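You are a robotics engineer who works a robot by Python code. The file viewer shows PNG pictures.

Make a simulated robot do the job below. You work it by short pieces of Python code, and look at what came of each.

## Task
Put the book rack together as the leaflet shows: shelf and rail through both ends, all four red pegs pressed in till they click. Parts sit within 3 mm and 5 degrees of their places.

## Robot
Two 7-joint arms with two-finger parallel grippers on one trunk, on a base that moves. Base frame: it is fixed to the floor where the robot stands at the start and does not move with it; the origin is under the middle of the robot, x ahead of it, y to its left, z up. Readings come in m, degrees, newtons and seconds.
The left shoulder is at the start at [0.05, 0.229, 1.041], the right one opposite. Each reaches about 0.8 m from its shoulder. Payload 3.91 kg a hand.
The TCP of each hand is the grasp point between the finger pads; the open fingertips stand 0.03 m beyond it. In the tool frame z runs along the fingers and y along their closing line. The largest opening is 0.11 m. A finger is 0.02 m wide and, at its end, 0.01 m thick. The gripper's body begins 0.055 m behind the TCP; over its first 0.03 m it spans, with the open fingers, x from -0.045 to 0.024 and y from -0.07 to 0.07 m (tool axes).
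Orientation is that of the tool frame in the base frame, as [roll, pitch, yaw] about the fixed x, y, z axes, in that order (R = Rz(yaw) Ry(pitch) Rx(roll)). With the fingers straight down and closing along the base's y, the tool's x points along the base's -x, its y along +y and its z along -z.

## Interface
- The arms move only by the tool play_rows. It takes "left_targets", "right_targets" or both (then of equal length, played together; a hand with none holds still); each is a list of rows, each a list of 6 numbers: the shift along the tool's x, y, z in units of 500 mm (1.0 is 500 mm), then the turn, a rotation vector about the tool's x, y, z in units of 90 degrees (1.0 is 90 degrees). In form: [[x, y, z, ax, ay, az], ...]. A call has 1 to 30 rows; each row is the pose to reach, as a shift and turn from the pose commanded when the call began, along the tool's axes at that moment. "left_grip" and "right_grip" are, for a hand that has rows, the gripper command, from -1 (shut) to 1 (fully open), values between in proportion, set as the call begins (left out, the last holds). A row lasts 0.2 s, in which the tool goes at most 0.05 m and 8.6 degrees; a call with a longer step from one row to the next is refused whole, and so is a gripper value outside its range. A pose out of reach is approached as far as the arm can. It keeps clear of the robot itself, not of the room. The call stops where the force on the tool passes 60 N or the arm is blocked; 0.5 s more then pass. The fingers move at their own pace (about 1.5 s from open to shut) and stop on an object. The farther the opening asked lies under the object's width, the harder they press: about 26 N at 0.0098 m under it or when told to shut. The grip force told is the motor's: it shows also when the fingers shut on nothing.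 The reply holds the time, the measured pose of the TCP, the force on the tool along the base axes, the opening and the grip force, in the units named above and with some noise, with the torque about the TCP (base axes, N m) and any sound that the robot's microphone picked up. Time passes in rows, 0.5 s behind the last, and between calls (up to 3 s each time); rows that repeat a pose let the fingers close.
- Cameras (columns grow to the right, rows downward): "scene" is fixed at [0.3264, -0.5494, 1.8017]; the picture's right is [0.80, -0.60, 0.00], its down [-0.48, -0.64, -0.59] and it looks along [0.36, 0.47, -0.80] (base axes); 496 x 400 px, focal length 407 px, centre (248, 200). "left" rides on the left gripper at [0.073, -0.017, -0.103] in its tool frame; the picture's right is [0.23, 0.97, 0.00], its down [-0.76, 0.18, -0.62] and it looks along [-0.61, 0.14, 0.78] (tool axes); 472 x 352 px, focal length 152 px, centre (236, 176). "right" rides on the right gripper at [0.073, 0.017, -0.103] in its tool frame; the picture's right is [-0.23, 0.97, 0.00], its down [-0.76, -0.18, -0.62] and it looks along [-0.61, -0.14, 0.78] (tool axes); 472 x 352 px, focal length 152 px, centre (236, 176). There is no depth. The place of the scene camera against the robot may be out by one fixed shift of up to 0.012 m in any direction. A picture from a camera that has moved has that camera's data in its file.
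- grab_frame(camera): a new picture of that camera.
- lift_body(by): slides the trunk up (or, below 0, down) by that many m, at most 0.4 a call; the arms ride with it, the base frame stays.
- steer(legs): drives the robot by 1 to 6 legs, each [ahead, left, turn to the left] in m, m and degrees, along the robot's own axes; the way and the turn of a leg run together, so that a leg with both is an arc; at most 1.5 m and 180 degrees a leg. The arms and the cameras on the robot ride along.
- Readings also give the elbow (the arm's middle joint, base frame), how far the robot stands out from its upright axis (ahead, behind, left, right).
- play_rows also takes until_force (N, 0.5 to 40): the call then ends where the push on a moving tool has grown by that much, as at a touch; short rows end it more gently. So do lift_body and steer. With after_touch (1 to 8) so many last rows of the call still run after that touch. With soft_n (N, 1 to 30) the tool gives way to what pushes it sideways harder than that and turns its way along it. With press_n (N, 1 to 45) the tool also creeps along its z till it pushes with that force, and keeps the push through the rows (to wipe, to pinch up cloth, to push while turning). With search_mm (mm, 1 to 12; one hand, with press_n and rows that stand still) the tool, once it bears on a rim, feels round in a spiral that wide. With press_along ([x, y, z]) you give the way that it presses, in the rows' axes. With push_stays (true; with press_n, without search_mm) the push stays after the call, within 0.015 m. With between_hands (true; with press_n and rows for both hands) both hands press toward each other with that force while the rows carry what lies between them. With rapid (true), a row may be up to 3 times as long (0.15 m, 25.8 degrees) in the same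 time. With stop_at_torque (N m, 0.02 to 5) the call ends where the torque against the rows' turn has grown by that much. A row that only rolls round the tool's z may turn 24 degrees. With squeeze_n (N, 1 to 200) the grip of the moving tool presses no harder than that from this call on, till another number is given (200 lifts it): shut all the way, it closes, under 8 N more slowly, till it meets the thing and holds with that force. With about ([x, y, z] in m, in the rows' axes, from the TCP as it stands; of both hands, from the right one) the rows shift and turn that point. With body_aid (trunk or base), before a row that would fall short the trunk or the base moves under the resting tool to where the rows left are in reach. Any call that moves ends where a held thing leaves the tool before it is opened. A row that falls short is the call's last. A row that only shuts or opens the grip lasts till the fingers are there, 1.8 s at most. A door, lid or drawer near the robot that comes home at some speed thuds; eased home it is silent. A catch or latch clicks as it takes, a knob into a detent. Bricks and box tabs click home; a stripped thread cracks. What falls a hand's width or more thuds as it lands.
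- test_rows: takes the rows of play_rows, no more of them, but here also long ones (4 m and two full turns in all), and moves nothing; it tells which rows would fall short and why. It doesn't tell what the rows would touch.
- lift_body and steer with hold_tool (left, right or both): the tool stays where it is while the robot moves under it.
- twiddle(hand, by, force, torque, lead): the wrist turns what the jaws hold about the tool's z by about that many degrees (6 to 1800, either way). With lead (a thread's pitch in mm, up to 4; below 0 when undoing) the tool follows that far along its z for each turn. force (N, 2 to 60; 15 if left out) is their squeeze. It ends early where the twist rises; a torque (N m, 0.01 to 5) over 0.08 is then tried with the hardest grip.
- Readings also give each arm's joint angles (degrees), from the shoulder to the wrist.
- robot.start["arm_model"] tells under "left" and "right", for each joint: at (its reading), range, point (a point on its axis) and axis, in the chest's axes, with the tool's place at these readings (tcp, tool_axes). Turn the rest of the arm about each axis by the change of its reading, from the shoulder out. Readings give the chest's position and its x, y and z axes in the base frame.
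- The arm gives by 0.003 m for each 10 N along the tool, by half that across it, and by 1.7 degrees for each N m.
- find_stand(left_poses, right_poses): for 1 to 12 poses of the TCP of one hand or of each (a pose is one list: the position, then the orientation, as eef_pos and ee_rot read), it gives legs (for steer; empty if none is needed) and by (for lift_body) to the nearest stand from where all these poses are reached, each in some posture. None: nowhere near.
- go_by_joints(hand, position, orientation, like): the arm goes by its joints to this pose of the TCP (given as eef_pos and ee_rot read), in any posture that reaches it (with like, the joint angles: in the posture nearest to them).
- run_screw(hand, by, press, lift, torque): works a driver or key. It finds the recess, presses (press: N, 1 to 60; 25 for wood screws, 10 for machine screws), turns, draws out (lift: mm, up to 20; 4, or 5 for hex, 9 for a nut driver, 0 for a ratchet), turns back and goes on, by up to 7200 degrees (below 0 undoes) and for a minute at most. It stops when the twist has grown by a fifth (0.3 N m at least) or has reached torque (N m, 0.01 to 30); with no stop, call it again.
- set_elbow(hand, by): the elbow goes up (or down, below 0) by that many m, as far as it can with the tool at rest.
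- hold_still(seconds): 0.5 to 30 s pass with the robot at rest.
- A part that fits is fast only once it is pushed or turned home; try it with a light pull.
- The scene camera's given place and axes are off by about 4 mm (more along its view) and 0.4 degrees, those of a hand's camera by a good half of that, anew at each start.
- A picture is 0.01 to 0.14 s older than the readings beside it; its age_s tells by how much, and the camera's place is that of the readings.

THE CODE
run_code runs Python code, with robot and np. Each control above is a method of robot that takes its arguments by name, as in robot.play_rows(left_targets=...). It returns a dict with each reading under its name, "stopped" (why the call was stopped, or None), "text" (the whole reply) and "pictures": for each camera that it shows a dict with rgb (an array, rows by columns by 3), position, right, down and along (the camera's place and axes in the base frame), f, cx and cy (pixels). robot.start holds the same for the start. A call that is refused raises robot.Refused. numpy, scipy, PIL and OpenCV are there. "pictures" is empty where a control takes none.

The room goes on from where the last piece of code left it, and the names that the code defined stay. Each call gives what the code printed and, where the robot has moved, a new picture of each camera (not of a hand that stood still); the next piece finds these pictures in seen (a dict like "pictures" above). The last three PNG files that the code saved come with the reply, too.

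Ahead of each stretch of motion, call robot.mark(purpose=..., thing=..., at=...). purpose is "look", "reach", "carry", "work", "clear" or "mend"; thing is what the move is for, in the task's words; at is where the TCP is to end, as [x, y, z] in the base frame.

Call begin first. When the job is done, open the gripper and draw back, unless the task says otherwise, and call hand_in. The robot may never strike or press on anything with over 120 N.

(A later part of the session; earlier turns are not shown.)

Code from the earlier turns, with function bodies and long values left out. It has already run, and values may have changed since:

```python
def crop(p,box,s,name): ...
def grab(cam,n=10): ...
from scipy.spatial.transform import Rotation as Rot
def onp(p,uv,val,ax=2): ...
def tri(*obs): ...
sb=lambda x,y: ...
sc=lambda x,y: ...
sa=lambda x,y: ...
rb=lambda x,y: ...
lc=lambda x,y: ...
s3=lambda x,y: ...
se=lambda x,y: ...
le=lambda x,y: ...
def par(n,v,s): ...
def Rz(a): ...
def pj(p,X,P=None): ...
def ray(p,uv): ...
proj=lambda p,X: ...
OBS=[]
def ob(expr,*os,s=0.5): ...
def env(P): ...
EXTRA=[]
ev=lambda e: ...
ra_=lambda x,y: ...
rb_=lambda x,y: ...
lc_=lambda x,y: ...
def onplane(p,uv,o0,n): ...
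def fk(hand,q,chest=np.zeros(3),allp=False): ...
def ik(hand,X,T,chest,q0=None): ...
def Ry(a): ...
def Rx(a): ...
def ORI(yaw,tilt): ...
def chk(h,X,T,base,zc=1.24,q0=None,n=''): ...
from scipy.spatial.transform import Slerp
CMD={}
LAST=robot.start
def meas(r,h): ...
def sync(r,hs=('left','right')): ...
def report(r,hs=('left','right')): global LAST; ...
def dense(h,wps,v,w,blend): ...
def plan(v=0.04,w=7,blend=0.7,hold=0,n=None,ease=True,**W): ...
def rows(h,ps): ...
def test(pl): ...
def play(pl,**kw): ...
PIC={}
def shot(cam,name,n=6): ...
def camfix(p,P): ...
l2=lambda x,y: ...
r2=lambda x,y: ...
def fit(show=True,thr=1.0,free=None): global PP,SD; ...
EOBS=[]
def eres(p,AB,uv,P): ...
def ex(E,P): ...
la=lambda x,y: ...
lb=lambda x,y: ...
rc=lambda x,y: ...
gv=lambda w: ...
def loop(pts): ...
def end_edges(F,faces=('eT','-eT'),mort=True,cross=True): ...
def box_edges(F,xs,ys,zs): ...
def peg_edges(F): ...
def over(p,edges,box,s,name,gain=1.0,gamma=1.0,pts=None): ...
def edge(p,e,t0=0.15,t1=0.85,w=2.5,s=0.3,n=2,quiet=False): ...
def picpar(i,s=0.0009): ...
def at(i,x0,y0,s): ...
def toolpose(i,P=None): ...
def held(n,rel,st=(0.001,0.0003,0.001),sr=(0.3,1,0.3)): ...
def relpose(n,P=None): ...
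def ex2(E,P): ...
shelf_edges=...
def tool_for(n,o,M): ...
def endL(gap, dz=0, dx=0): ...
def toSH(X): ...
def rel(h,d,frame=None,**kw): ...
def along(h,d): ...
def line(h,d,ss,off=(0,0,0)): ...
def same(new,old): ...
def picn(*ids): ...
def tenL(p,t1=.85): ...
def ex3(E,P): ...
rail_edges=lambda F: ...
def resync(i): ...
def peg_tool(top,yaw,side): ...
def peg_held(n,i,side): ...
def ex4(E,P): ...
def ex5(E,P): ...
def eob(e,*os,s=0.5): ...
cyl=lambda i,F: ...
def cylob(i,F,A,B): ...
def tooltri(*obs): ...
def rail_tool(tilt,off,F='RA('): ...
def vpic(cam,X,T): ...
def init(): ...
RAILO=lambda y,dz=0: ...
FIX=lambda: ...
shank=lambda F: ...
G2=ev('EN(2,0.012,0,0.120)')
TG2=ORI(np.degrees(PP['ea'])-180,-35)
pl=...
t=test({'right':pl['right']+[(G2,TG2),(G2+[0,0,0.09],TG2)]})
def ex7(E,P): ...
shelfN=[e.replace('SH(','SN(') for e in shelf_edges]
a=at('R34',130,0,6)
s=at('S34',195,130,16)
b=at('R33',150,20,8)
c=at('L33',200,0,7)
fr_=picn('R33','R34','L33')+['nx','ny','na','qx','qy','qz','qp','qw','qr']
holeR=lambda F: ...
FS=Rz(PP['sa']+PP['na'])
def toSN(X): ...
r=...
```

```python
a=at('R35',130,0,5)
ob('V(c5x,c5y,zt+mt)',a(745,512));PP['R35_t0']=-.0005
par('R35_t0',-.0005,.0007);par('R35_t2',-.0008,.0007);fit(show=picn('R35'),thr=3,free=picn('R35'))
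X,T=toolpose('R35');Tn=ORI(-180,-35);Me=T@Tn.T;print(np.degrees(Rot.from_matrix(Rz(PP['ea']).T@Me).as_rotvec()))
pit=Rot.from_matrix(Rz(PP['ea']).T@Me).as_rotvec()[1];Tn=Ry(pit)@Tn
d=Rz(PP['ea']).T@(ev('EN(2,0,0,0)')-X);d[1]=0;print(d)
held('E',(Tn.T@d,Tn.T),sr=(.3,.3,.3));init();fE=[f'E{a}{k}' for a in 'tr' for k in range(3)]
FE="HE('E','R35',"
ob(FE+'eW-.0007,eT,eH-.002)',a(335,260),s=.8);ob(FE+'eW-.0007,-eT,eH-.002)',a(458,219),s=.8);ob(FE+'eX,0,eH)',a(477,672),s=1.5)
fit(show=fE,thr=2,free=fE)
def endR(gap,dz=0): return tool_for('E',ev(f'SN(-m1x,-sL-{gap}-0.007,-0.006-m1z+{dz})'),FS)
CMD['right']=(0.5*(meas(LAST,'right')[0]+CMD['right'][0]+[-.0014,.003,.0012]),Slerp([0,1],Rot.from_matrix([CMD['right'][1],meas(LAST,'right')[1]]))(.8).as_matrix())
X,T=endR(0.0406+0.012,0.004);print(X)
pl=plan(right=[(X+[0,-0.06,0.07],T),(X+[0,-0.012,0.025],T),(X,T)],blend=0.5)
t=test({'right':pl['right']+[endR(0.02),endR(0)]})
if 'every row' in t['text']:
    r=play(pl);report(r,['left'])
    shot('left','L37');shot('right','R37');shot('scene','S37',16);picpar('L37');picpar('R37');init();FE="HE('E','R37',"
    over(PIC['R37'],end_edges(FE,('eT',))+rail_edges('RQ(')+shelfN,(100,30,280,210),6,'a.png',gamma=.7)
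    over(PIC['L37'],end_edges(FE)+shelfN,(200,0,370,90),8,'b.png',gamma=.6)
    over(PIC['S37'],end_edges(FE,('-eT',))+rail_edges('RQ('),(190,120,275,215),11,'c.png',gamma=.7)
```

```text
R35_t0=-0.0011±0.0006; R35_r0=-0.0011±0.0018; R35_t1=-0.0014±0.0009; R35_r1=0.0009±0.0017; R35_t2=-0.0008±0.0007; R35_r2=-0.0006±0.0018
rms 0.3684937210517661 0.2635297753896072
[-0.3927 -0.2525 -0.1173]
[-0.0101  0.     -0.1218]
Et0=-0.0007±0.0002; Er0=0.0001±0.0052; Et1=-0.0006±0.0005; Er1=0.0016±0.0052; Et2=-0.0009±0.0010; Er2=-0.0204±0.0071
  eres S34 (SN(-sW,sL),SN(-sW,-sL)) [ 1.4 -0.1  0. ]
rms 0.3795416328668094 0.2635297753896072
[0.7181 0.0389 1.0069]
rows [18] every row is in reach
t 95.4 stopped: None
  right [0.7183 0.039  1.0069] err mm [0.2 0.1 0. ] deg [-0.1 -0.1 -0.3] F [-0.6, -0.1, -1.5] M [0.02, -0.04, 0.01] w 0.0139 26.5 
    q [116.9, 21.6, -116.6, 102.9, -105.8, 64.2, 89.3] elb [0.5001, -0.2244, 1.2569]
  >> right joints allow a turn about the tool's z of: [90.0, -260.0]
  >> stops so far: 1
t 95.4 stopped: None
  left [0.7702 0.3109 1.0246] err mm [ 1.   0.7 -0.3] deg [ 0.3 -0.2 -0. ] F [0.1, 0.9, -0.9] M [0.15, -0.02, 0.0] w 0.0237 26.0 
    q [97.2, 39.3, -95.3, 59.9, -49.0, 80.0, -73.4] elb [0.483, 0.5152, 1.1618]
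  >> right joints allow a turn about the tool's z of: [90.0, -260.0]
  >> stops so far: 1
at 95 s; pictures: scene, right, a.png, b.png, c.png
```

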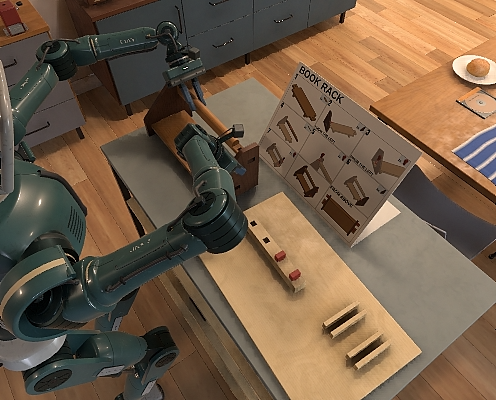

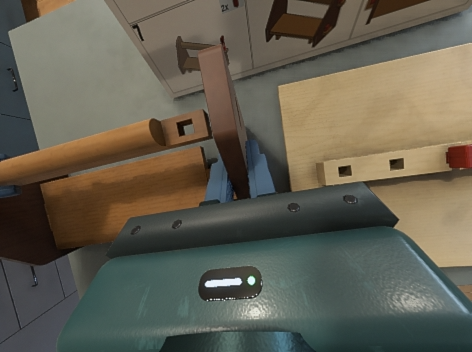

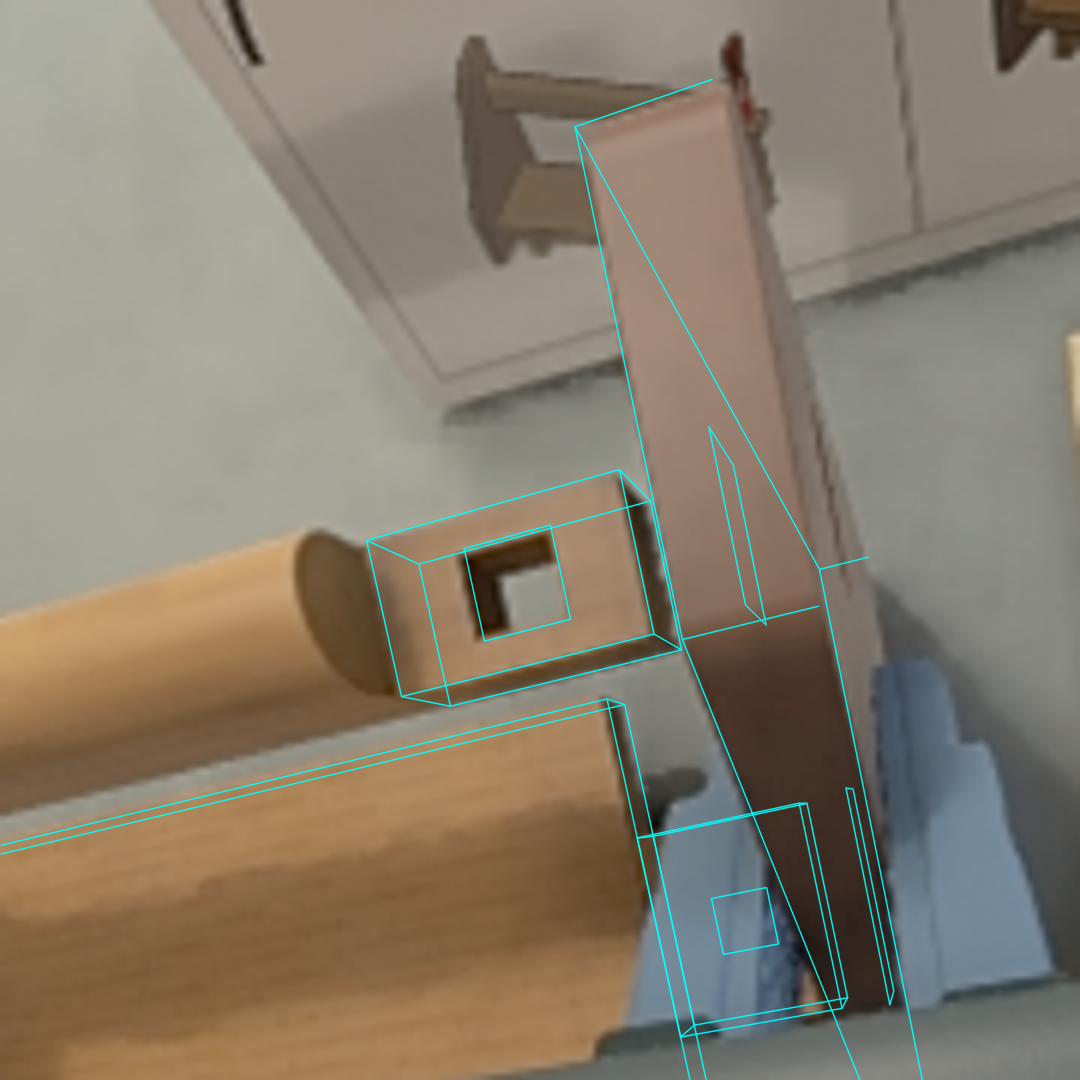

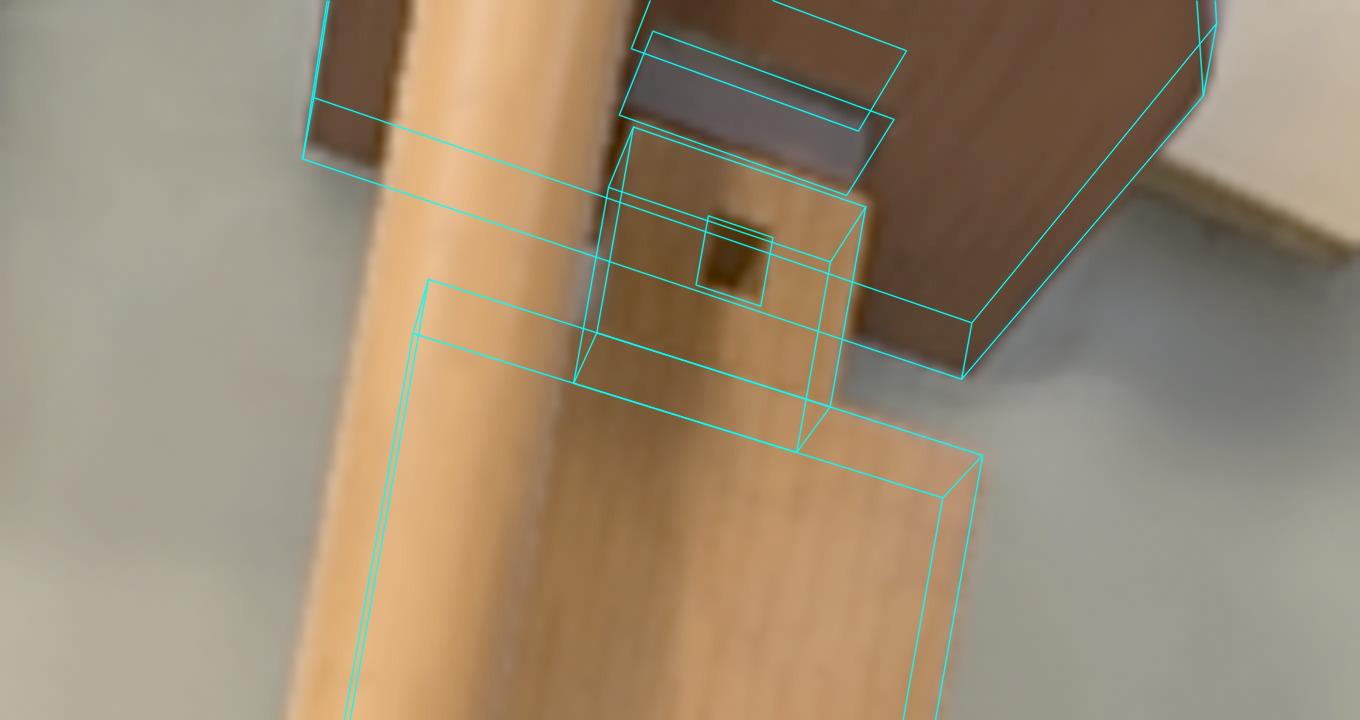

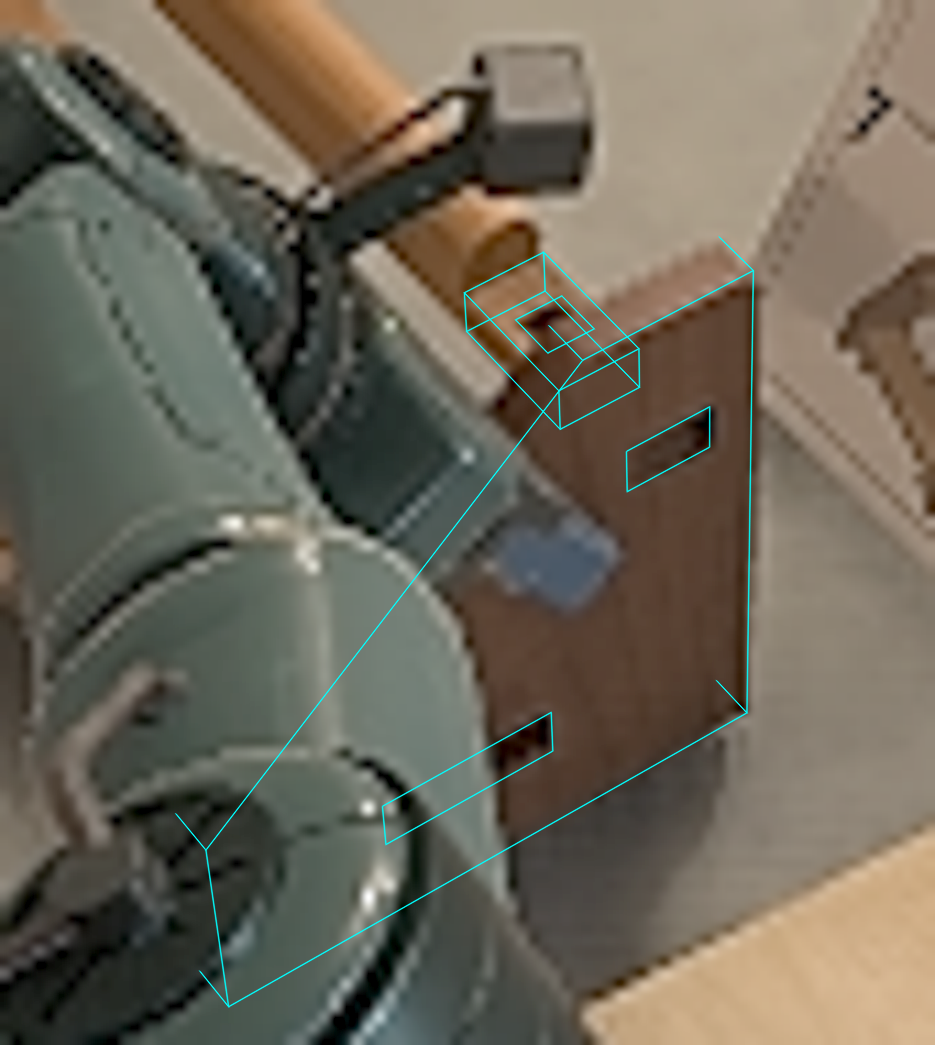

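```python
EOBS[:]=[o for o in EOBS if not(o[2] is PIC['S34'] and o[0]=='(SN(-sW,sL),SN(-sW,-sL))')]
same('L37','L33');par('Et1',0,.0015);par('Et0',0,.0015);par('Et2',0,.0015)
s=at('S37',190,120,11);a=at('R37',100,30,6)
ob(FE+'m2x,-eT,m2z)',s(671,452),s=.6)
fr_=picn('R33','R37','L33')+['nx','ny','na','qx','qy','qz','qp','qw','qr']+fE
for it in range(3):
    q=it<2;p=PIC['R37']
    for y in ('eT','-eT'):
        edge(p,f'({FE}eX,{y},eH),{FE}eW,{y},eH))',.35,.85,quiet=q,w=3);edge(p,f'({FE}-eW,{y},eH0),{FE}eX,{y},eH))',.85 if y=='eT' else .75,.97,quiet=q)
    edge(p,f'({FE}eW,-eT,0),{FE}eW,-eT,eH))',.1,.6,quiet=q)
    edge(p,'(RQ(rW,-sL),RQ(rW,-sL-tL))',quiet=q);edge(p,'(RQ(-rW,-sL),RQ(-rW,-sL-tL))',.3,.9,quiet=q,w=1.8);edge(p,'(RQ(-rW,-sL-tL),RQ(rW,-sL-tL))',quiet=q,w=1.8);edge(p,'(RQ(-rW,-sL-tL,-rT),RQ(-rW,0,-rT))',.05,.6,n=3,quiet=q,w=1.8)
    edge(p,'(SN(sW,-sL),SN(sW,sL))',.02,.4,n=3,quiet=q,w=1.8);edge(p,'(SN(sW,-sL),SN(tW,-sL))',quiet=q,w=1.8)
    for k in (1,2): edge(p,holeR('RQ(')[k],quiet=q,w=1.8,s=.6)
    p=PIC['L37']
    edge(p,f'({FE}-eW,eT,0),{FE}eW,eT,0))',.02,.14,quiet=q);edge(p,f'({FE}eW,eT,0),{FE}-eW,eT,0))',.02,.1,quiet=q);edge(p,f'({FE}eW,eT,0),{FE}eW,eT,eH))',.02,.2,quiet=q);edge(p,f'({FE}-eW,eT,0),{FE}-eW,eT,eH0))',.05,.9,n=3,quiet=q)
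    edge(p,f'({FE}m1x-m1w,eT,m1z+m1h),{FE}m1x+m1w,eT,m1z+m1h))',quiet=q,w=1.8)
    p=PIC['S37']
    edge(p,f'({FE}eW,-eT,0),{FE}eW,-eT,eH))',.05,.9,n=3,quiet=q,w=1.8);edge(p,f'({FE}eW,-eT,0),{FE}-eW,-eT,0))',.05,.4,quiet=q,w=1.8);edge(p,f'({FE}eX,-eT,eH),{FE}eW,-eT,eH))',quiet=q,w=1.5)
    fit(show=fr_ if it==2 else False,thr=1.8,free=fr_)
print('rail tip top',toSN(ev('RQ(0,-sL-tL)')),'slot2',toSN(ev(FE+'m2x,eT,m2z)')),'slot1',toSN(ev(FE+'m1x,eT,m1z)')))
rv=Rot.from_matrix(FS.T@toolpose('R37')[1]@relpose('E')[1]).as_rotvec();print(np.degrees(rv))
over(PIC['L37'],end_edges(FE)+shelfN,(265,0,325,40),20,'b.png',gamma=.6)
over(PIC['R37'],end_edges(FE,mort=True)+rail_edges('RQ('),(150,35,260,200),7,'a.png',gamma=.7)
```

```text
res R35 HE('E','R35',eW-.0007,eT,eH-.002) [ 2.5 -0.8]
  eres L33 (HE('E','R37',eW,eT,0),HE('E','R37',-eW,eT,0)) [-1.4]
  eres L33 (HE('E','R37',m1x-m1w,eT,m1z+m1h),HE('E','R37',m1x+m1w,eT,m1z+m1h)) [-1.5 -1.5]
rms 0.3963102839988604 0.29292752527385535
  res R35 HE('E','R35',eW-.0007,eT,eH-.002) [ 2.6 -0.8]
  eres L33 (HE('E','R37',eW,eT,0),HE('E','R37',-eW,eT,0)) [-1.3]
  eres L33 (HE('E','R37',m1x-m1w,eT,m1z+m1h),HE('E','R37',m1x+m1w,eT,m1z+m1h)) [-1.5 -1.5]
rms 0.3968526208371133 0.2923502017033942
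R37 (HE('E','R37',eX,eT,eH),HE('E','R37',eW,eT,eH)) [(0.4, 31), (0.4, 32)]
R37 (HE('E','R37',-eW,eT,eH0),HE('E','R37',eX,eT,eH)) [(-0.5, 80), (-0.5, 85)]
R37 (HE('E','R37',eX,-eT,eH),HE('E','R37',eW,-eT,eH)) [(-0.1, 35), (0.0, 34)]
R37 (HE('E','R37',-eW,-eT,eH0),HE('E','R37',eX,-eT,eH)) [(0.2, 42), (0.4, 55)]
R37 (HE('E','R37',eW,-eT,0),HE('E','R37',eW,-eT,eH)) [(-0.2, 33), (0.0, 32)]
R37 (RQ(rW,-sL),RQ(rW,-sL-tL)) [(0.1, 33), (-0.1, 14)]
R37 (RQ(-rW,-sL),RQ(-rW,-sL-tL)) [(-0.1, 81), (-0.1, 85)]
R37 (RQ(-rW,-sL-tL),RQ(rW,-sL-tL)) [(0.2, 86), (0.2, 95)]
R37 (RQ(-rW,-sL-tL,-rT),RQ(-rW,0,-rT)) [(0.1, 80), (0.1, 72), (0.0, 72)]
R37 (SN(sW,-sL),SN(sW,sL)) [(0.7, 18), (0.1, 19), (-0.1, 24)]
R37 (SN(sW,-sL),SN(tW,-sL)) [(0.0, 94), (0.1, 72)]
R37 (RQ(hW,-sL-hO-hW,0),RQ(hW,-sL-hO+hW,0)) [(-0.5, 106), (-0.6, 106)]
R37 (RQ(hW,-sL-hO+hW,0),RQ(-hW,-sL-hO+hW,0)) [(0.7, 110), (0.6, 105)]
L33 (HE('E','R37',-eW,eT,0),HE('E','R37',eW,eT,0)) [(0.9, 51), (0.9, 40)]
L33 (HE('E','R37',eW,eT,0),HE('E','R37',-eW,eT,0)) [(-1.3, 49)]
L33 (HE('E','R37',eW,eT,0),HE('E','R37',eW,eT,eH)) [(-0.3, 84)]
L33 (HE('E','R37',-eW,eT,0),HE('E','R37',-eW,eT,eH0)) [(0.1, 45), (0.2, 32), (0.0, 22)]
L33 (HE('E','R37',m1x-m1w,eT,m1z+m1h),HE('E','R37',m1x+m1w,eT,m1z+m1h)) [(-1.6, 25), (-1.6, 11)]
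S37 (HE('E','R37',eW,-eT,0),HE('E','R37',eW,-eT,eH)) [(0.0, 119), (0.5, 101), (0.4, 119)]
S37 (HE('E','R37',eW,-eT,0),HE('E','R37',-eW,-eT,0)) [(0.1, 19), (0.4, 9)]
S37 (HE('E','R37',eX,-eT,eH),HE('E','R37',eW,-eT,eH)) [(-0.1, 99), (0.0, 122)]
L33_t0=-0.0004±0.0005; L33_r0=0.0015±0.0016; L33_t1=-0.0007±0.0007; L33_r1=-0.0009±0.0016; L33_t2=-0.0008±0.0007; L33_r2=0.0015±0.0015; R33_t0=0.0004±0.0005; R33_r0=0.0001±0.0016; R33_t1=-0.0001±0.0006; R33_r1=-0.0001±0.0016; R33_t2=0.0001±0.0007; R33_r2=-0.0006±0.0016; qx=0.0009±0.0006; qy=0.0034±0.0005; qz=0.0001±0.0007; qp=-0.0026±0.0034; qw=-0.0028±0.0025; qr=0.0004±0.0048; nx=0.0002±0.0004; ny=0.0014±0.0004; na=0.0008±0.0018; Et0=-0.0007±0.0002; Er0=-0.0035±0.0024; Et1=-0.0012±0.0002; Er1=-0.0001±0.0036; Et2=-0.0012±0.0006; Er2=-0.0046±0.0026; R37_t0=0.0005±0.0004; R37_r0=-0.0019±0.0018; R37_t1=-0.0005±0.0005; R37_r1=0.0006±0.0016; R37_t2=0.0003±0.0006; R37_r2=0.0003±0.0015
  res R35 HE('E','R35',eW-.0007,eT,eH-.002) [ 2.5 -0.8]
  eres L33 (HE('E','R37',eW,eT,0),HE('E','R37',-eW,eT,0)) [-1.4]
  eres L33 (HE('E','R37',m1x-m1w,eT,m1z+m1h),HE('E','R37',m1x+m1w,eT,m1z+m1h)) [-1.6 -1.5]
rms 0.3961705337010544 0.29310249387526593
rail tip top [  61.5 -188.8   82.9] slot2 [  61.8 -204.3   80. ] slot1 [  -0.1 -202.9   -1.6]
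[ 0.1483 -0.017  -1.0912]
at 95 s; pictures: b.png, a.png
```

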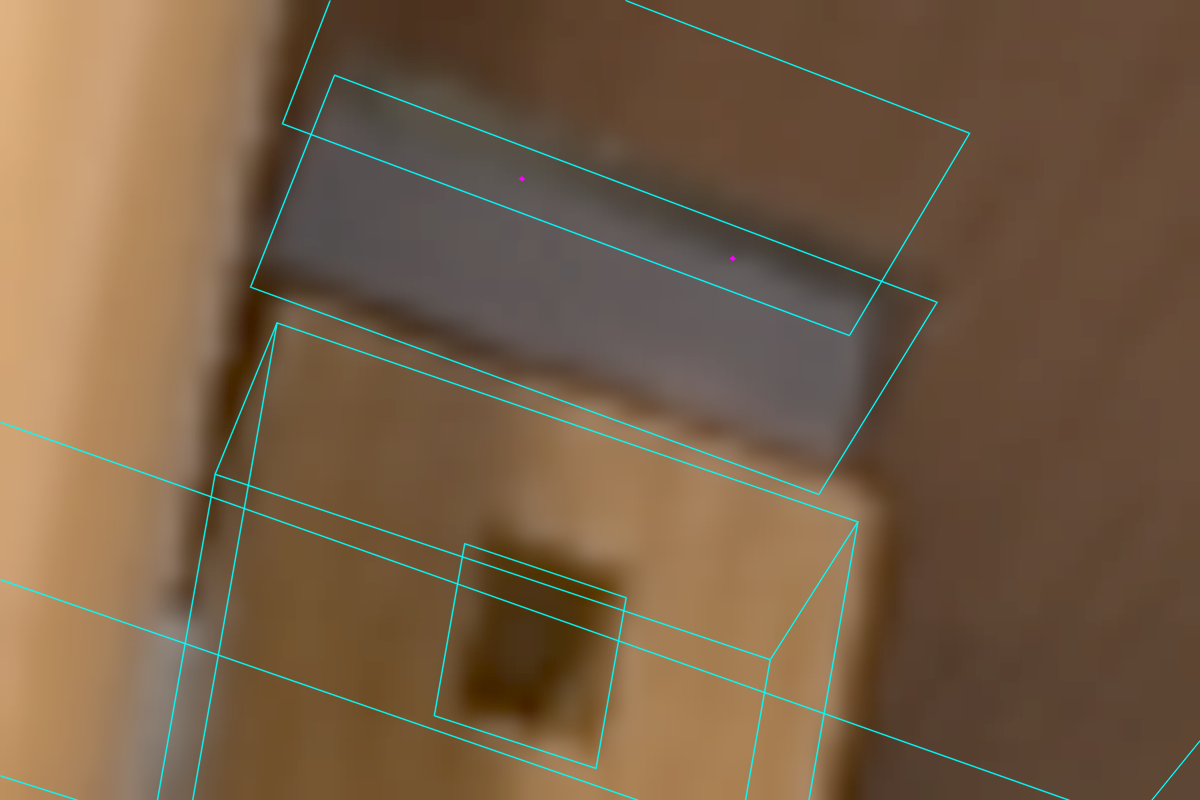

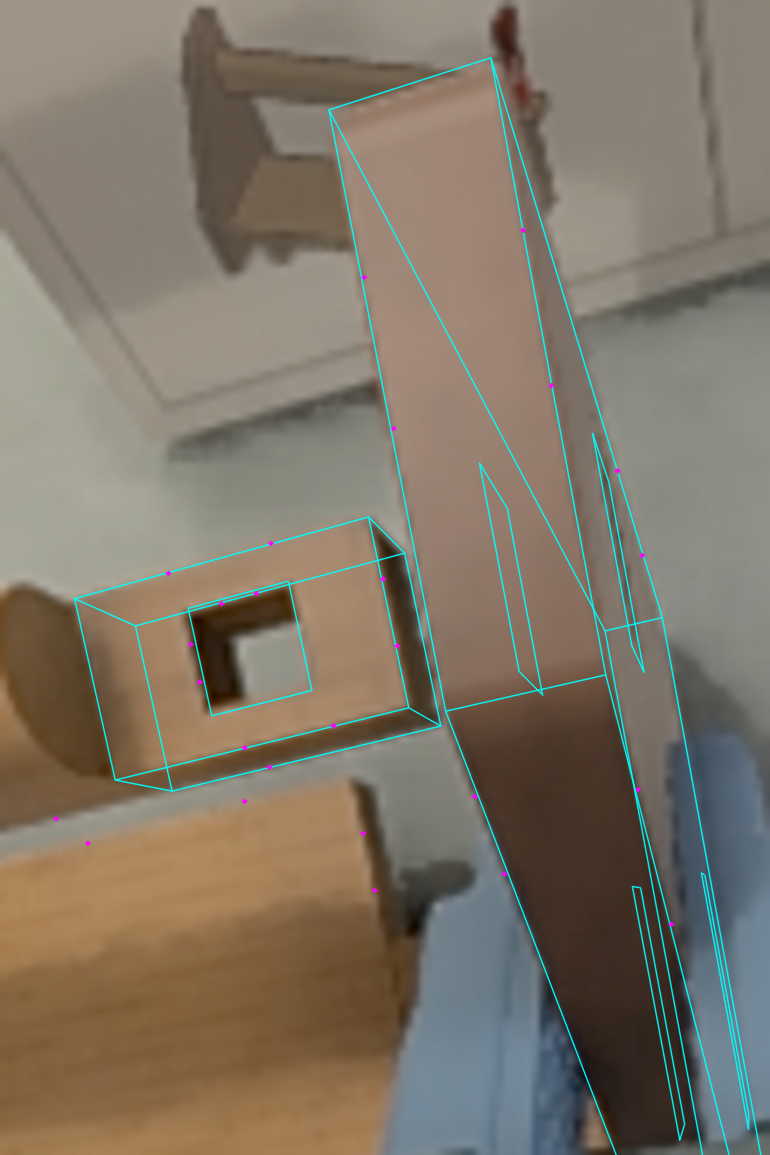

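```python
old=PIC['L37'];EOBS[:]=[o for o in EOBS if o[2] is not old and not('RQ(' in o[0] and o[2] is not PIC['R37'])];OBS[:]=[o for o in OBS if 'RQ(' not in o[0] and "HE('E','R35'" not in o[0]]
shot('left','L37');picpar('L37')
for k in picn('L37'): PP[k]=0
c=at('L37',265,0,20);a35=at('R35',130,0,5)
ob('SN(0,-sL-hO)',c(541,640));ob(FE+'m1x+m1w,eT,m1z+m1h)',c(345,45),s=.7);ob(FE+'m1x-m1w,eT,m1z+m1h)',c(942,280),s=.7)
ob("HE('E','R35',eW-.0007,-eT,eH-.002)",a35(458,219),s=.8)
fr_=picn('R33','R37','L33','L37')+['nx','ny','na','qx','qy','qz','qp','qw','qr']+fE
fit(show=False,thr=1.8,free=fr_)
for it in range(2):
    q=it<1;p=PIC['L37']
    edge(p,f'({FE}-eW,eT,0),{FE}eW,eT,0))',.02,.14,quiet=q);edge(p,f'({FE}eW,eT,0),{FE}-eW,eT,0))',.02,.1,quiet=q);edge(p,f'({FE}eW,eT,0),{FE}eW,eT,eH))',.02,.2,quiet=q);edge(p,f'({FE}-eW,eT,0),{FE}-eW,eT,eH0))',.05,.9,n=3,quiet=q)
    edge(p,'(SN(-sW,sL),SN(-sW,-sL))',.35,.95,n=3,quiet=q,w=1.8);edge(p,'(SN(-tW,-sL),SN(-tW,-sL-tL))',.45,.9,quiet=q,w=1.8);edge(p,'(SN(-tW,-sL-tL),SN(tW,-sL-tL))',quiet=q);edge(p,'(SN(-sW,-sL),SN(-tW,-sL))',quiet=q);edge(p,cyl('L37','RQ(')[0],.2,.6,n=3,quiet=q)
    edge(PIC['S37'],'(RQ(-rW,-sL,-rT),RQ(-rW,sL,-rT))',.25,.48,quiet=q,w=1.5)
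    fit(show=fr_ if it==1 else False,thr=1.8,free=fr_)
FS=Rz(PP['sa']+PP['na'])
print('rail tip top',toSN(ev('RQ(0,-sL-tL)')),'slot2',toSN(ev(FE+'m2x,eT,m2z)')),'slot1',toSN(ev(FE+'m1x,eT,m1z)')))
rv=Rot.from_matrix(FS.T@toolpose('R37')[1]@relpose('E')[1]).as_rotvec();print(np.degrees(rv))
```

```text
rms 0.3749691697037189 0.2637374681479274
rms 0.3754022378167902 0.2602223639760751
L37 (HE('E','R37',-eW,eT,0),HE('E','R37',eW,eT,0)) [(0.1, 51), (0.1, 40)]
L37 (HE('E','R37',eW,eT,0),HE('E','R37',-eW,eT,0)) [(-0.1, 52)]
L37 (HE('E','R37',eW,eT,0),HE('E','R37',eW,eT,eH)) [(-0.1, 84)]
L37 (HE('E','R37',-eW,eT,0),HE('E','R37',-eW,eT,eH0)) [(0.1, 45), (0.2, 29), (-0.1, 31)]
L37 (SN(-sW,sL),SN(-sW,-sL)) [(-0.1, 17), (0.2, 21), (0.3, 17)]
L37 (SN(-tW,-sL),SN(-tW,-sL-tL)) [(0.1, 70), (0.1, 65)]
L37 (SN(-tW,-sL-tL),SN(tW,-sL-tL)) [(0.2, 49), (0.1, 36)]
L37 (SN(-sW,-sL),SN(-tW,-sL)) [(-0.2, 22), (-0.2, 34)]
L37 CY('L37',RQ(0,-sL,rZ),RQ(0,sL,rZ),1) [(0.1, 72), (0.0, 45), (0.0, 37)]
S37 (RQ(-rW,-sL,-rT),RQ(-rW,sL,-rT)) [(0.0, 139), (0.0, 158)]
L33_t0=0.0002±0.0006; L33_r0=0.0007±0.0015; L33_t1=-0.0002±0.0007; L33_r1=0.0000±0.0016; L33_t2=-0.0006±0.0007; L33_r2=0.0007±0.0015; R33_t0=0.0001±0.0006; R33_r0=0.0000±0.0016; R33_t1=0.0003±0.0007; R33_r1=-0.0002±0.0016; R33_t2=-0.0001±0.0008; R33_r2=-0.0007±0.0016; qx=0.0005±0.0005; qy=0.0032±0.0005; qz=0.0000±0.0007; qp=-0.0012±0.0039; qw=-0.0014±0.0024; qr=0.0003±0.0048; nx=0.0001±0.0004; ny=0.0013±0.0004; na=-0.0001±0.0016; Et0=-0.0005±0.0003; Er0=-0.0022±0.0023; Et1=-0.0013±0.0002; Er1=0.0014±0.0033; Et2=-0.0012±0.0006; Er2=-0.0015±0.0025; R37_t0=0.0004±0.0005; R37_r0=-0.0009±0.0017; R37_t1=-0.0010±0.0005; R37_r1=0.0007±0.0016; R37_t2=0.0004±0.0005; R37_r2=0.0004±0.0015; L37_t0=-0.0003±0.0005; L37_r0=0.0009±0.0016; L37_t1=-0.0005±0.0007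; L37_r1=-0.0009±0.0016; L37_t2=-0.0016±0.0007; L37_r2=0.0009±0.0014
rms 0.37561767769591003 0.26039098007156025
rail tip top [  61.9 -188.9   82.4] slot2 [  62.2 -204.4   80.4] slot1 [   0.4 -202.7   -1.3]
[ 0.3614 -0.0955 -1.1064]
at 95 s; pictures: none, as the robot has not moved
```

```python
Xt,Tt=toolpose('R37');piv=ev(FE+'m1x,eT,m1z)');Q=Rot.from_rotvec(-FS@rv).as_matrix()
X0,T0=CMD['right'];Xn=X0+(piv+Q@(Xt-piv)-Xt)+FS@[-0.0002,0,-0.0043];Tn=Q@T0
ps=[(0.5*(X0+Xn)+FS[:,1]*0.003,Slerp([0,1],Rot.from_matrix([T0,Tn]))(.5).as_matrix())]+[(Xn+FS[:,1]*s/1000,Tn) for s in (7,9.5,11,12,13,14,15,16,17,18)]
r=play({'right':ps},until_force=2.5);report(r,['left'])
def look(k):
    shot('left',f'L{k}');shot('right',f'R{k}');shot('scene',f'S{k}',10);picpar(f'L{k}');picpar(f'R{k}');init()
look(38);FE="HE('E','R38',"
over(PIC['L38'],end_edges(FE,('eT',))+shelfN,(225,0,355,80),9,'b.png',gamma=.6)
over(PIC['R38'],end_edges(FE,mort=True)+rail_edges('RQ(')+shelfN[:4],(150,85,260,175),9,'a.png',gamma=.7)
```

```text
t 98.5 stopped: stopped in row 11 (right hand): the force on the tool changed by as much as was asked; the commanded pose now lies on the row's line, as far along as the tool got
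  right [0.7205 0.057  1.0018] err mm [ 1.9 -0.7 -0.8] deg [-0.2  0.1 -0. ] F [-0.7, -1.5, -3.3] M [-0.13, -0.03, 0.09] w 0.0139 26.0 
    q [115.6, 18.5, -116.0, 100.6, -105.5, 64.5, 88.8] elb [0.5083, -0.2066, 1.2542]
  >> right joints allow a turn about the tool's z of: [90.0, -260.0]
  >> stops so far: 1
  >> stopped in row 11 (right hand): the force on the tool changed by as much as was asked; the commanded pose now lies on the row's line, as far along as the tool got
t 98.5 stopped: stopped in row 11 (right hand): the force on the tool changed by as much as was asked; the commanded pose now lies on the row's line, as far along as the tool got
  left [0.7706 0.3112 1.0244] err mm [ 1.4  1.  -0.5] deg [ 0.2 -0.   0.2] F [-0.5, 0.3, -0.8] M [0.08, 0.06, 0.04] w 0.0237 26.0 
    q [97.2, 39.3, -95.3, 59.9, -49.0, 80.0, -73.2] elb [0.483, 0.5152, 1.1618]
  >> right joints allow a turn about the tool's z of: [90.0, -260.0]
  >> stops so far: 1
  >> stopped in row 11 (right hand): the force on the tool changed by as much as was asked; the commanded pose now lies on the row's line, as far along as the tool got
at 98 s; pictures: scene, right, b.png, a.png
```

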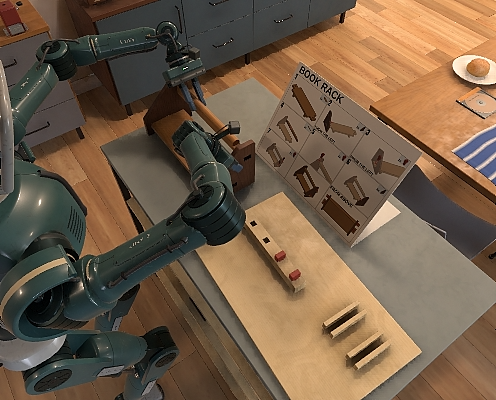

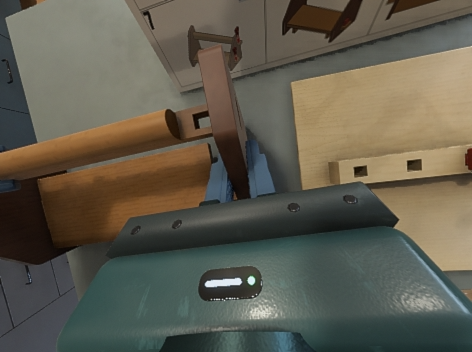

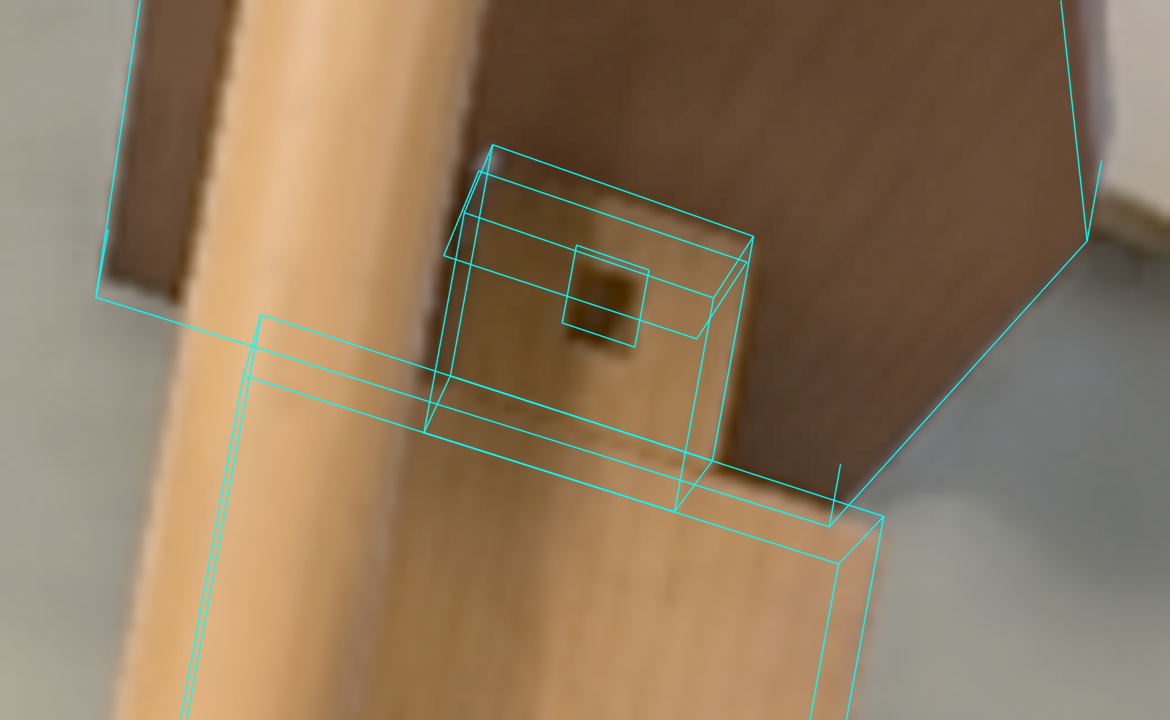

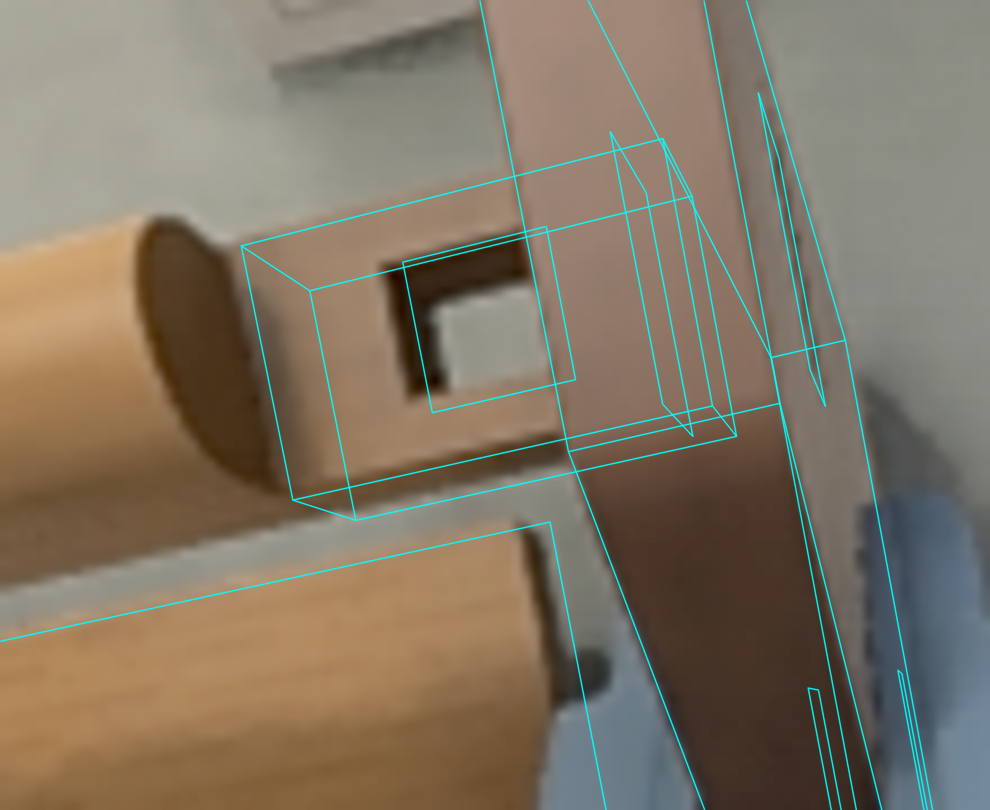

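```python
def forget(*keys):
    OBS[:]=[o for o in OBS if not any(k in o[0] for k in keys)];EOBS[:]=[o for o in EOBS if not any(k in o[0] for k in keys)]
for k in fE: par(k,PP[k],SD[k])
forget('SN(','RQ(',"HE('E'")
par('ny',.004,.003);par('nx',0,.002);par('qy',0.001,.003);PP['ny']=.004;PP['qy']=.002
c=at('L38',225,0,9);a=at('R38',150,85,9)
ob('SN(0,-sL-hO)',c(603,308));ob('SN(sW,-sL)',a(515,520),s=1)
def refit(k,quiet=True,mort=True):
    global FS,FE,rv
    FE=f"HE('E','R{k}',";fr_=picn(f'R{k}',f'L{k}')+['nx','ny','na','qx','qy','qz','qp','qw','qr']
    for it in range(3):
        q=quiet or it<2;p=PIC[f'L{k}']
        edge(p,f'({FE}eW,eT,0),{FE}-eW,eT,0))',.02,.08,quiet=q);edge(p,f'({FE}eW,eT,0),{FE}eW,eT,eH))',.02,.3,quiet=q);edge(p,f'({FE}-eW,eT,0),{FE}-eW,eT,eH0))',.3,.9,n=3,quiet=q);edge(p,f'({FE}-eW,eT,eH0),{FE}eX,eT,eH))',.05,.2,quiet=q)
        edge(p,'(SN(-sW,sL),SN(-sW,-sL))',.35,.95,n=3,quiet=q,w=1.8);edge(p,'(SN(-sW,-sL),SN(-tW,-sL))',.45,.9,quiet=q);edge(p,cyl(f'L{k}','RQ(')[0],.2,.6,n=3,quiet=q)
        if mort:
            edge(p,'(SN(-tW,-sL),SN(-tW,-sL-tL))',.1,.7,quiet=q,w=1.8);edge(p,f'({FE}m1x-m1w,eT,m1z+m1h),{FE}m1x+m1w,eT,m1z+m1h))',.1,.5,quiet=q,w=2)
        p=PIC[f'R{k}']
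        edge(p,'(SN(sW,-sL),SN(sW,sL))',.04,.4,n=3,quiet=q,w=2);edge(p,'(RQ(-rW,-sL-tL,-rT),RQ(-rW,0,-rT))',.25,.7,n=3,quiet=q,w=2.2)
        if mort:
            edge(p,'(SN(sW,-sL),SN(tW,-sL))',quiet=q,w=2);edge(p,'(RQ(rW,-sL),RQ(rW,-sL-tL))',.1,.55,quiet=q);edge(p,'(RQ(-rW,-sL),RQ(-rW,-sL-tL))',.2,.55,quiet=q,w=2.2)
            for j in (1,2): edge(p,holeR('RQ(')[j],.3 if j==1 else .15,.85,quiet=q,w=3,s=.6)
        edge(p,'(V(c4x,c4y,zt+mt),V(c5x,c5y,zt+mt))',.02,.4,quiet=q,s=.5);edge(p,'(V(c4x,c4y,zt+mt),V(c2x,c2y,zt+mt))',.05,.5,quiet=q,s=.5)
        p=PIC[f'S{k}']
        edge(p,f'({FE}eW,-eT,0),{FE}eW,-eT,eH))',.05,.9,n=3,quiet=q,w=1.8);edge(p,f'({FE}eX,-eT,eH),{FE}eW,-eT,eH))',quiet=q,w=1.5);edge(p,'(RQ(-rW,-sL,-rT),RQ(-rW,sL,-rT))',.35,.5,quiet=q,w=1.5);edge(p,'(SN(-sW,sL),SN(0,sL))',quiet=q,w=1.5,s=.5)
        fit(show=fr_ if it==2 else False,thr=1.8,free=fr_)
    FS=Rz(PP['sa']+PP['na'])
    print('rail tip top',toSN(ev('RQ(0,-sL-tL)')),'slot2',toSN(ev(FE+'m2x,eT,m2z)')),'slot1',toSN(ev(FE+'m1x,eT,m1z)')))
    rv=Rot.from_matrix(FS.T@toolpose(f'R{k}')[1]@relpose('E')[1]).as_rotvec();print(np.degrees(rv))
refit(38,quiet=False)
over(PIC['L38'],end_edges(FE,('eT',))+shelfN[12:],(268,10,318,55),22,'b.png',gamma=.5)
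over(PIC['L38'],[],(268,10,318,55),22,'a.png',gamma=.5)
```

```text
rms 0.3713421664456997 0.2521116825951593
rms 0.37140743032050866 0.2520441999582519
L38 (HE('E','R38',eW,eT,0),HE('E','R38',-eW,eT,0)) [(-0.2, 64)]
L38 (HE('E','R38',eW,eT,0),HE('E','R38',eW,eT,eH)) [(-0.2, 81)]
L38 (HE('E','R38',-eW,eT,0),HE('E','R38',-eW,eT,eH0)) [(0.0, 43), (-0.1, 37), (0.3, 23)]
L38 (HE('E','R38',-eW,eT,eH0),HE('E','R38',eX,eT,eH)) [(0.3, 51), 'x']
L38 (SN(-sW,sL),SN(-sW,-sL)) [(-0.1, 18), (0.1, 20), (0.2, 17)]
L38 (SN(-sW,-sL),SN(-tW,-sL)) [(0.0, 82), (-0.1, 82)]
L38 CY('L38',RQ(0,-sL,rZ),RQ(0,sL,rZ),1) [(0.1, 89), (0.0, 45), (0.1, 38)]
L38 (SN(-tW,-sL),SN(-tW,-sL-tL)) [(0.1, 68), (0.0, 61)]
L38 (HE('E','R38',m1x-m1w,eT,m1z+m1h),HE('E','R38',m1x+m1w,eT,m1z+m1h)) [(-0.1, 36), (-0.2, 36)]
R38 (SN(sW,-sL),SN(sW,sL)) [(0.2, 18), (0.0, 21), (0.0, 21)]
R38 (RQ(-rW,-sL-tL,-rT),RQ(-rW,0,-rT)) [(0.0, 78), (0.0, 76), (0.0, 75)]
R38 (SN(sW,-sL),SN(tW,-sL)) [(-0.1, 98), (0.1, 63)]
R38 (RQ(rW,-sL),RQ(rW,-sL-tL)) [(-0.2, 24), (-0.2, 16)]
R38 (RQ(-rW,-sL),RQ(-rW,-sL-tL)) [(0.1, 76), (0.1, 86)]
R38 (RQ(hW,-sL-hO-hW,0),RQ(hW,-sL-hO+hW,0)) [(-0.5, 95), (-0.5, 103)]
R38 (RQ(hW,-sL-hO+hW,0),RQ(-hW,-sL-hO+hW,0)) [(-0.1, 36), (0.1, 120)]
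R38 (V(c4x,c4y,zt+mt),V(c5x,c5y,zt+mt)) [(-0.2, 97), (-0.3, 102)]
R38 (V(c4x,c4y,zt+mt),V(c2x,c2y,zt+mt)) [(0.2, 82), (0.3, 84)]
S38 (HE('E','R38',eW,-eT,0),HE('E','R38',eW,-eT,eH)) [(0.3, 156), (0.2, 140), (0.1, 109)]
S38 (HE('E','R38',eX,-eT,eH),HE('E','R38',eW,-eT,eH)) [(0.0, 80), (-0.1, 106)]
S38 (RQ(-rW,-sL,-rT),RQ(-rW,sL,-rT)) [(0.1, 181), (0.0, 165)]
S38 (SN(-sW,sL),SN(0,sL)) [(0.2, 38), (0.0, 43)]
qx=0.0006±0.0005; qy=-0.0000±0.0006; qz=-0.0000±0.0007; qp=0.0048±0.0039; qw=0.0029±0.0025; qr=-0.0000±0.0048; nx=0.0004±0.0005; ny=0.0046±0.0004; na=0.0009±0.0022; L38_t0=-0.0003±0.0005; L38_r0=0.0005±0.0015; L38_t1=-0.0008±0.0007; L38_r1=-0.0008±0.0016; L38_t2=-0.0016±0.0007; L38_r2=0.0012±0.0014; R38_t0=-0.0002±0.0004; R38_r0=-0.0009±0.0016; R38_t1=-0.0016±0.0005; R38_r1=0.0009±0.0016; R38_t2=0.0003±0.0003; R38_r2=-0.0019±0.0014
rms 0.37142844184062057 0.2518163766483054
rail tip top [  63.  -195.4   80.4] slot2 [  62.8 -189.5   74.9] slot1 [   0.6 -189.8   -6.4]
[-0.1276  0.2257  0.0621]
at 98 s; pictures: b.png, a.png
```

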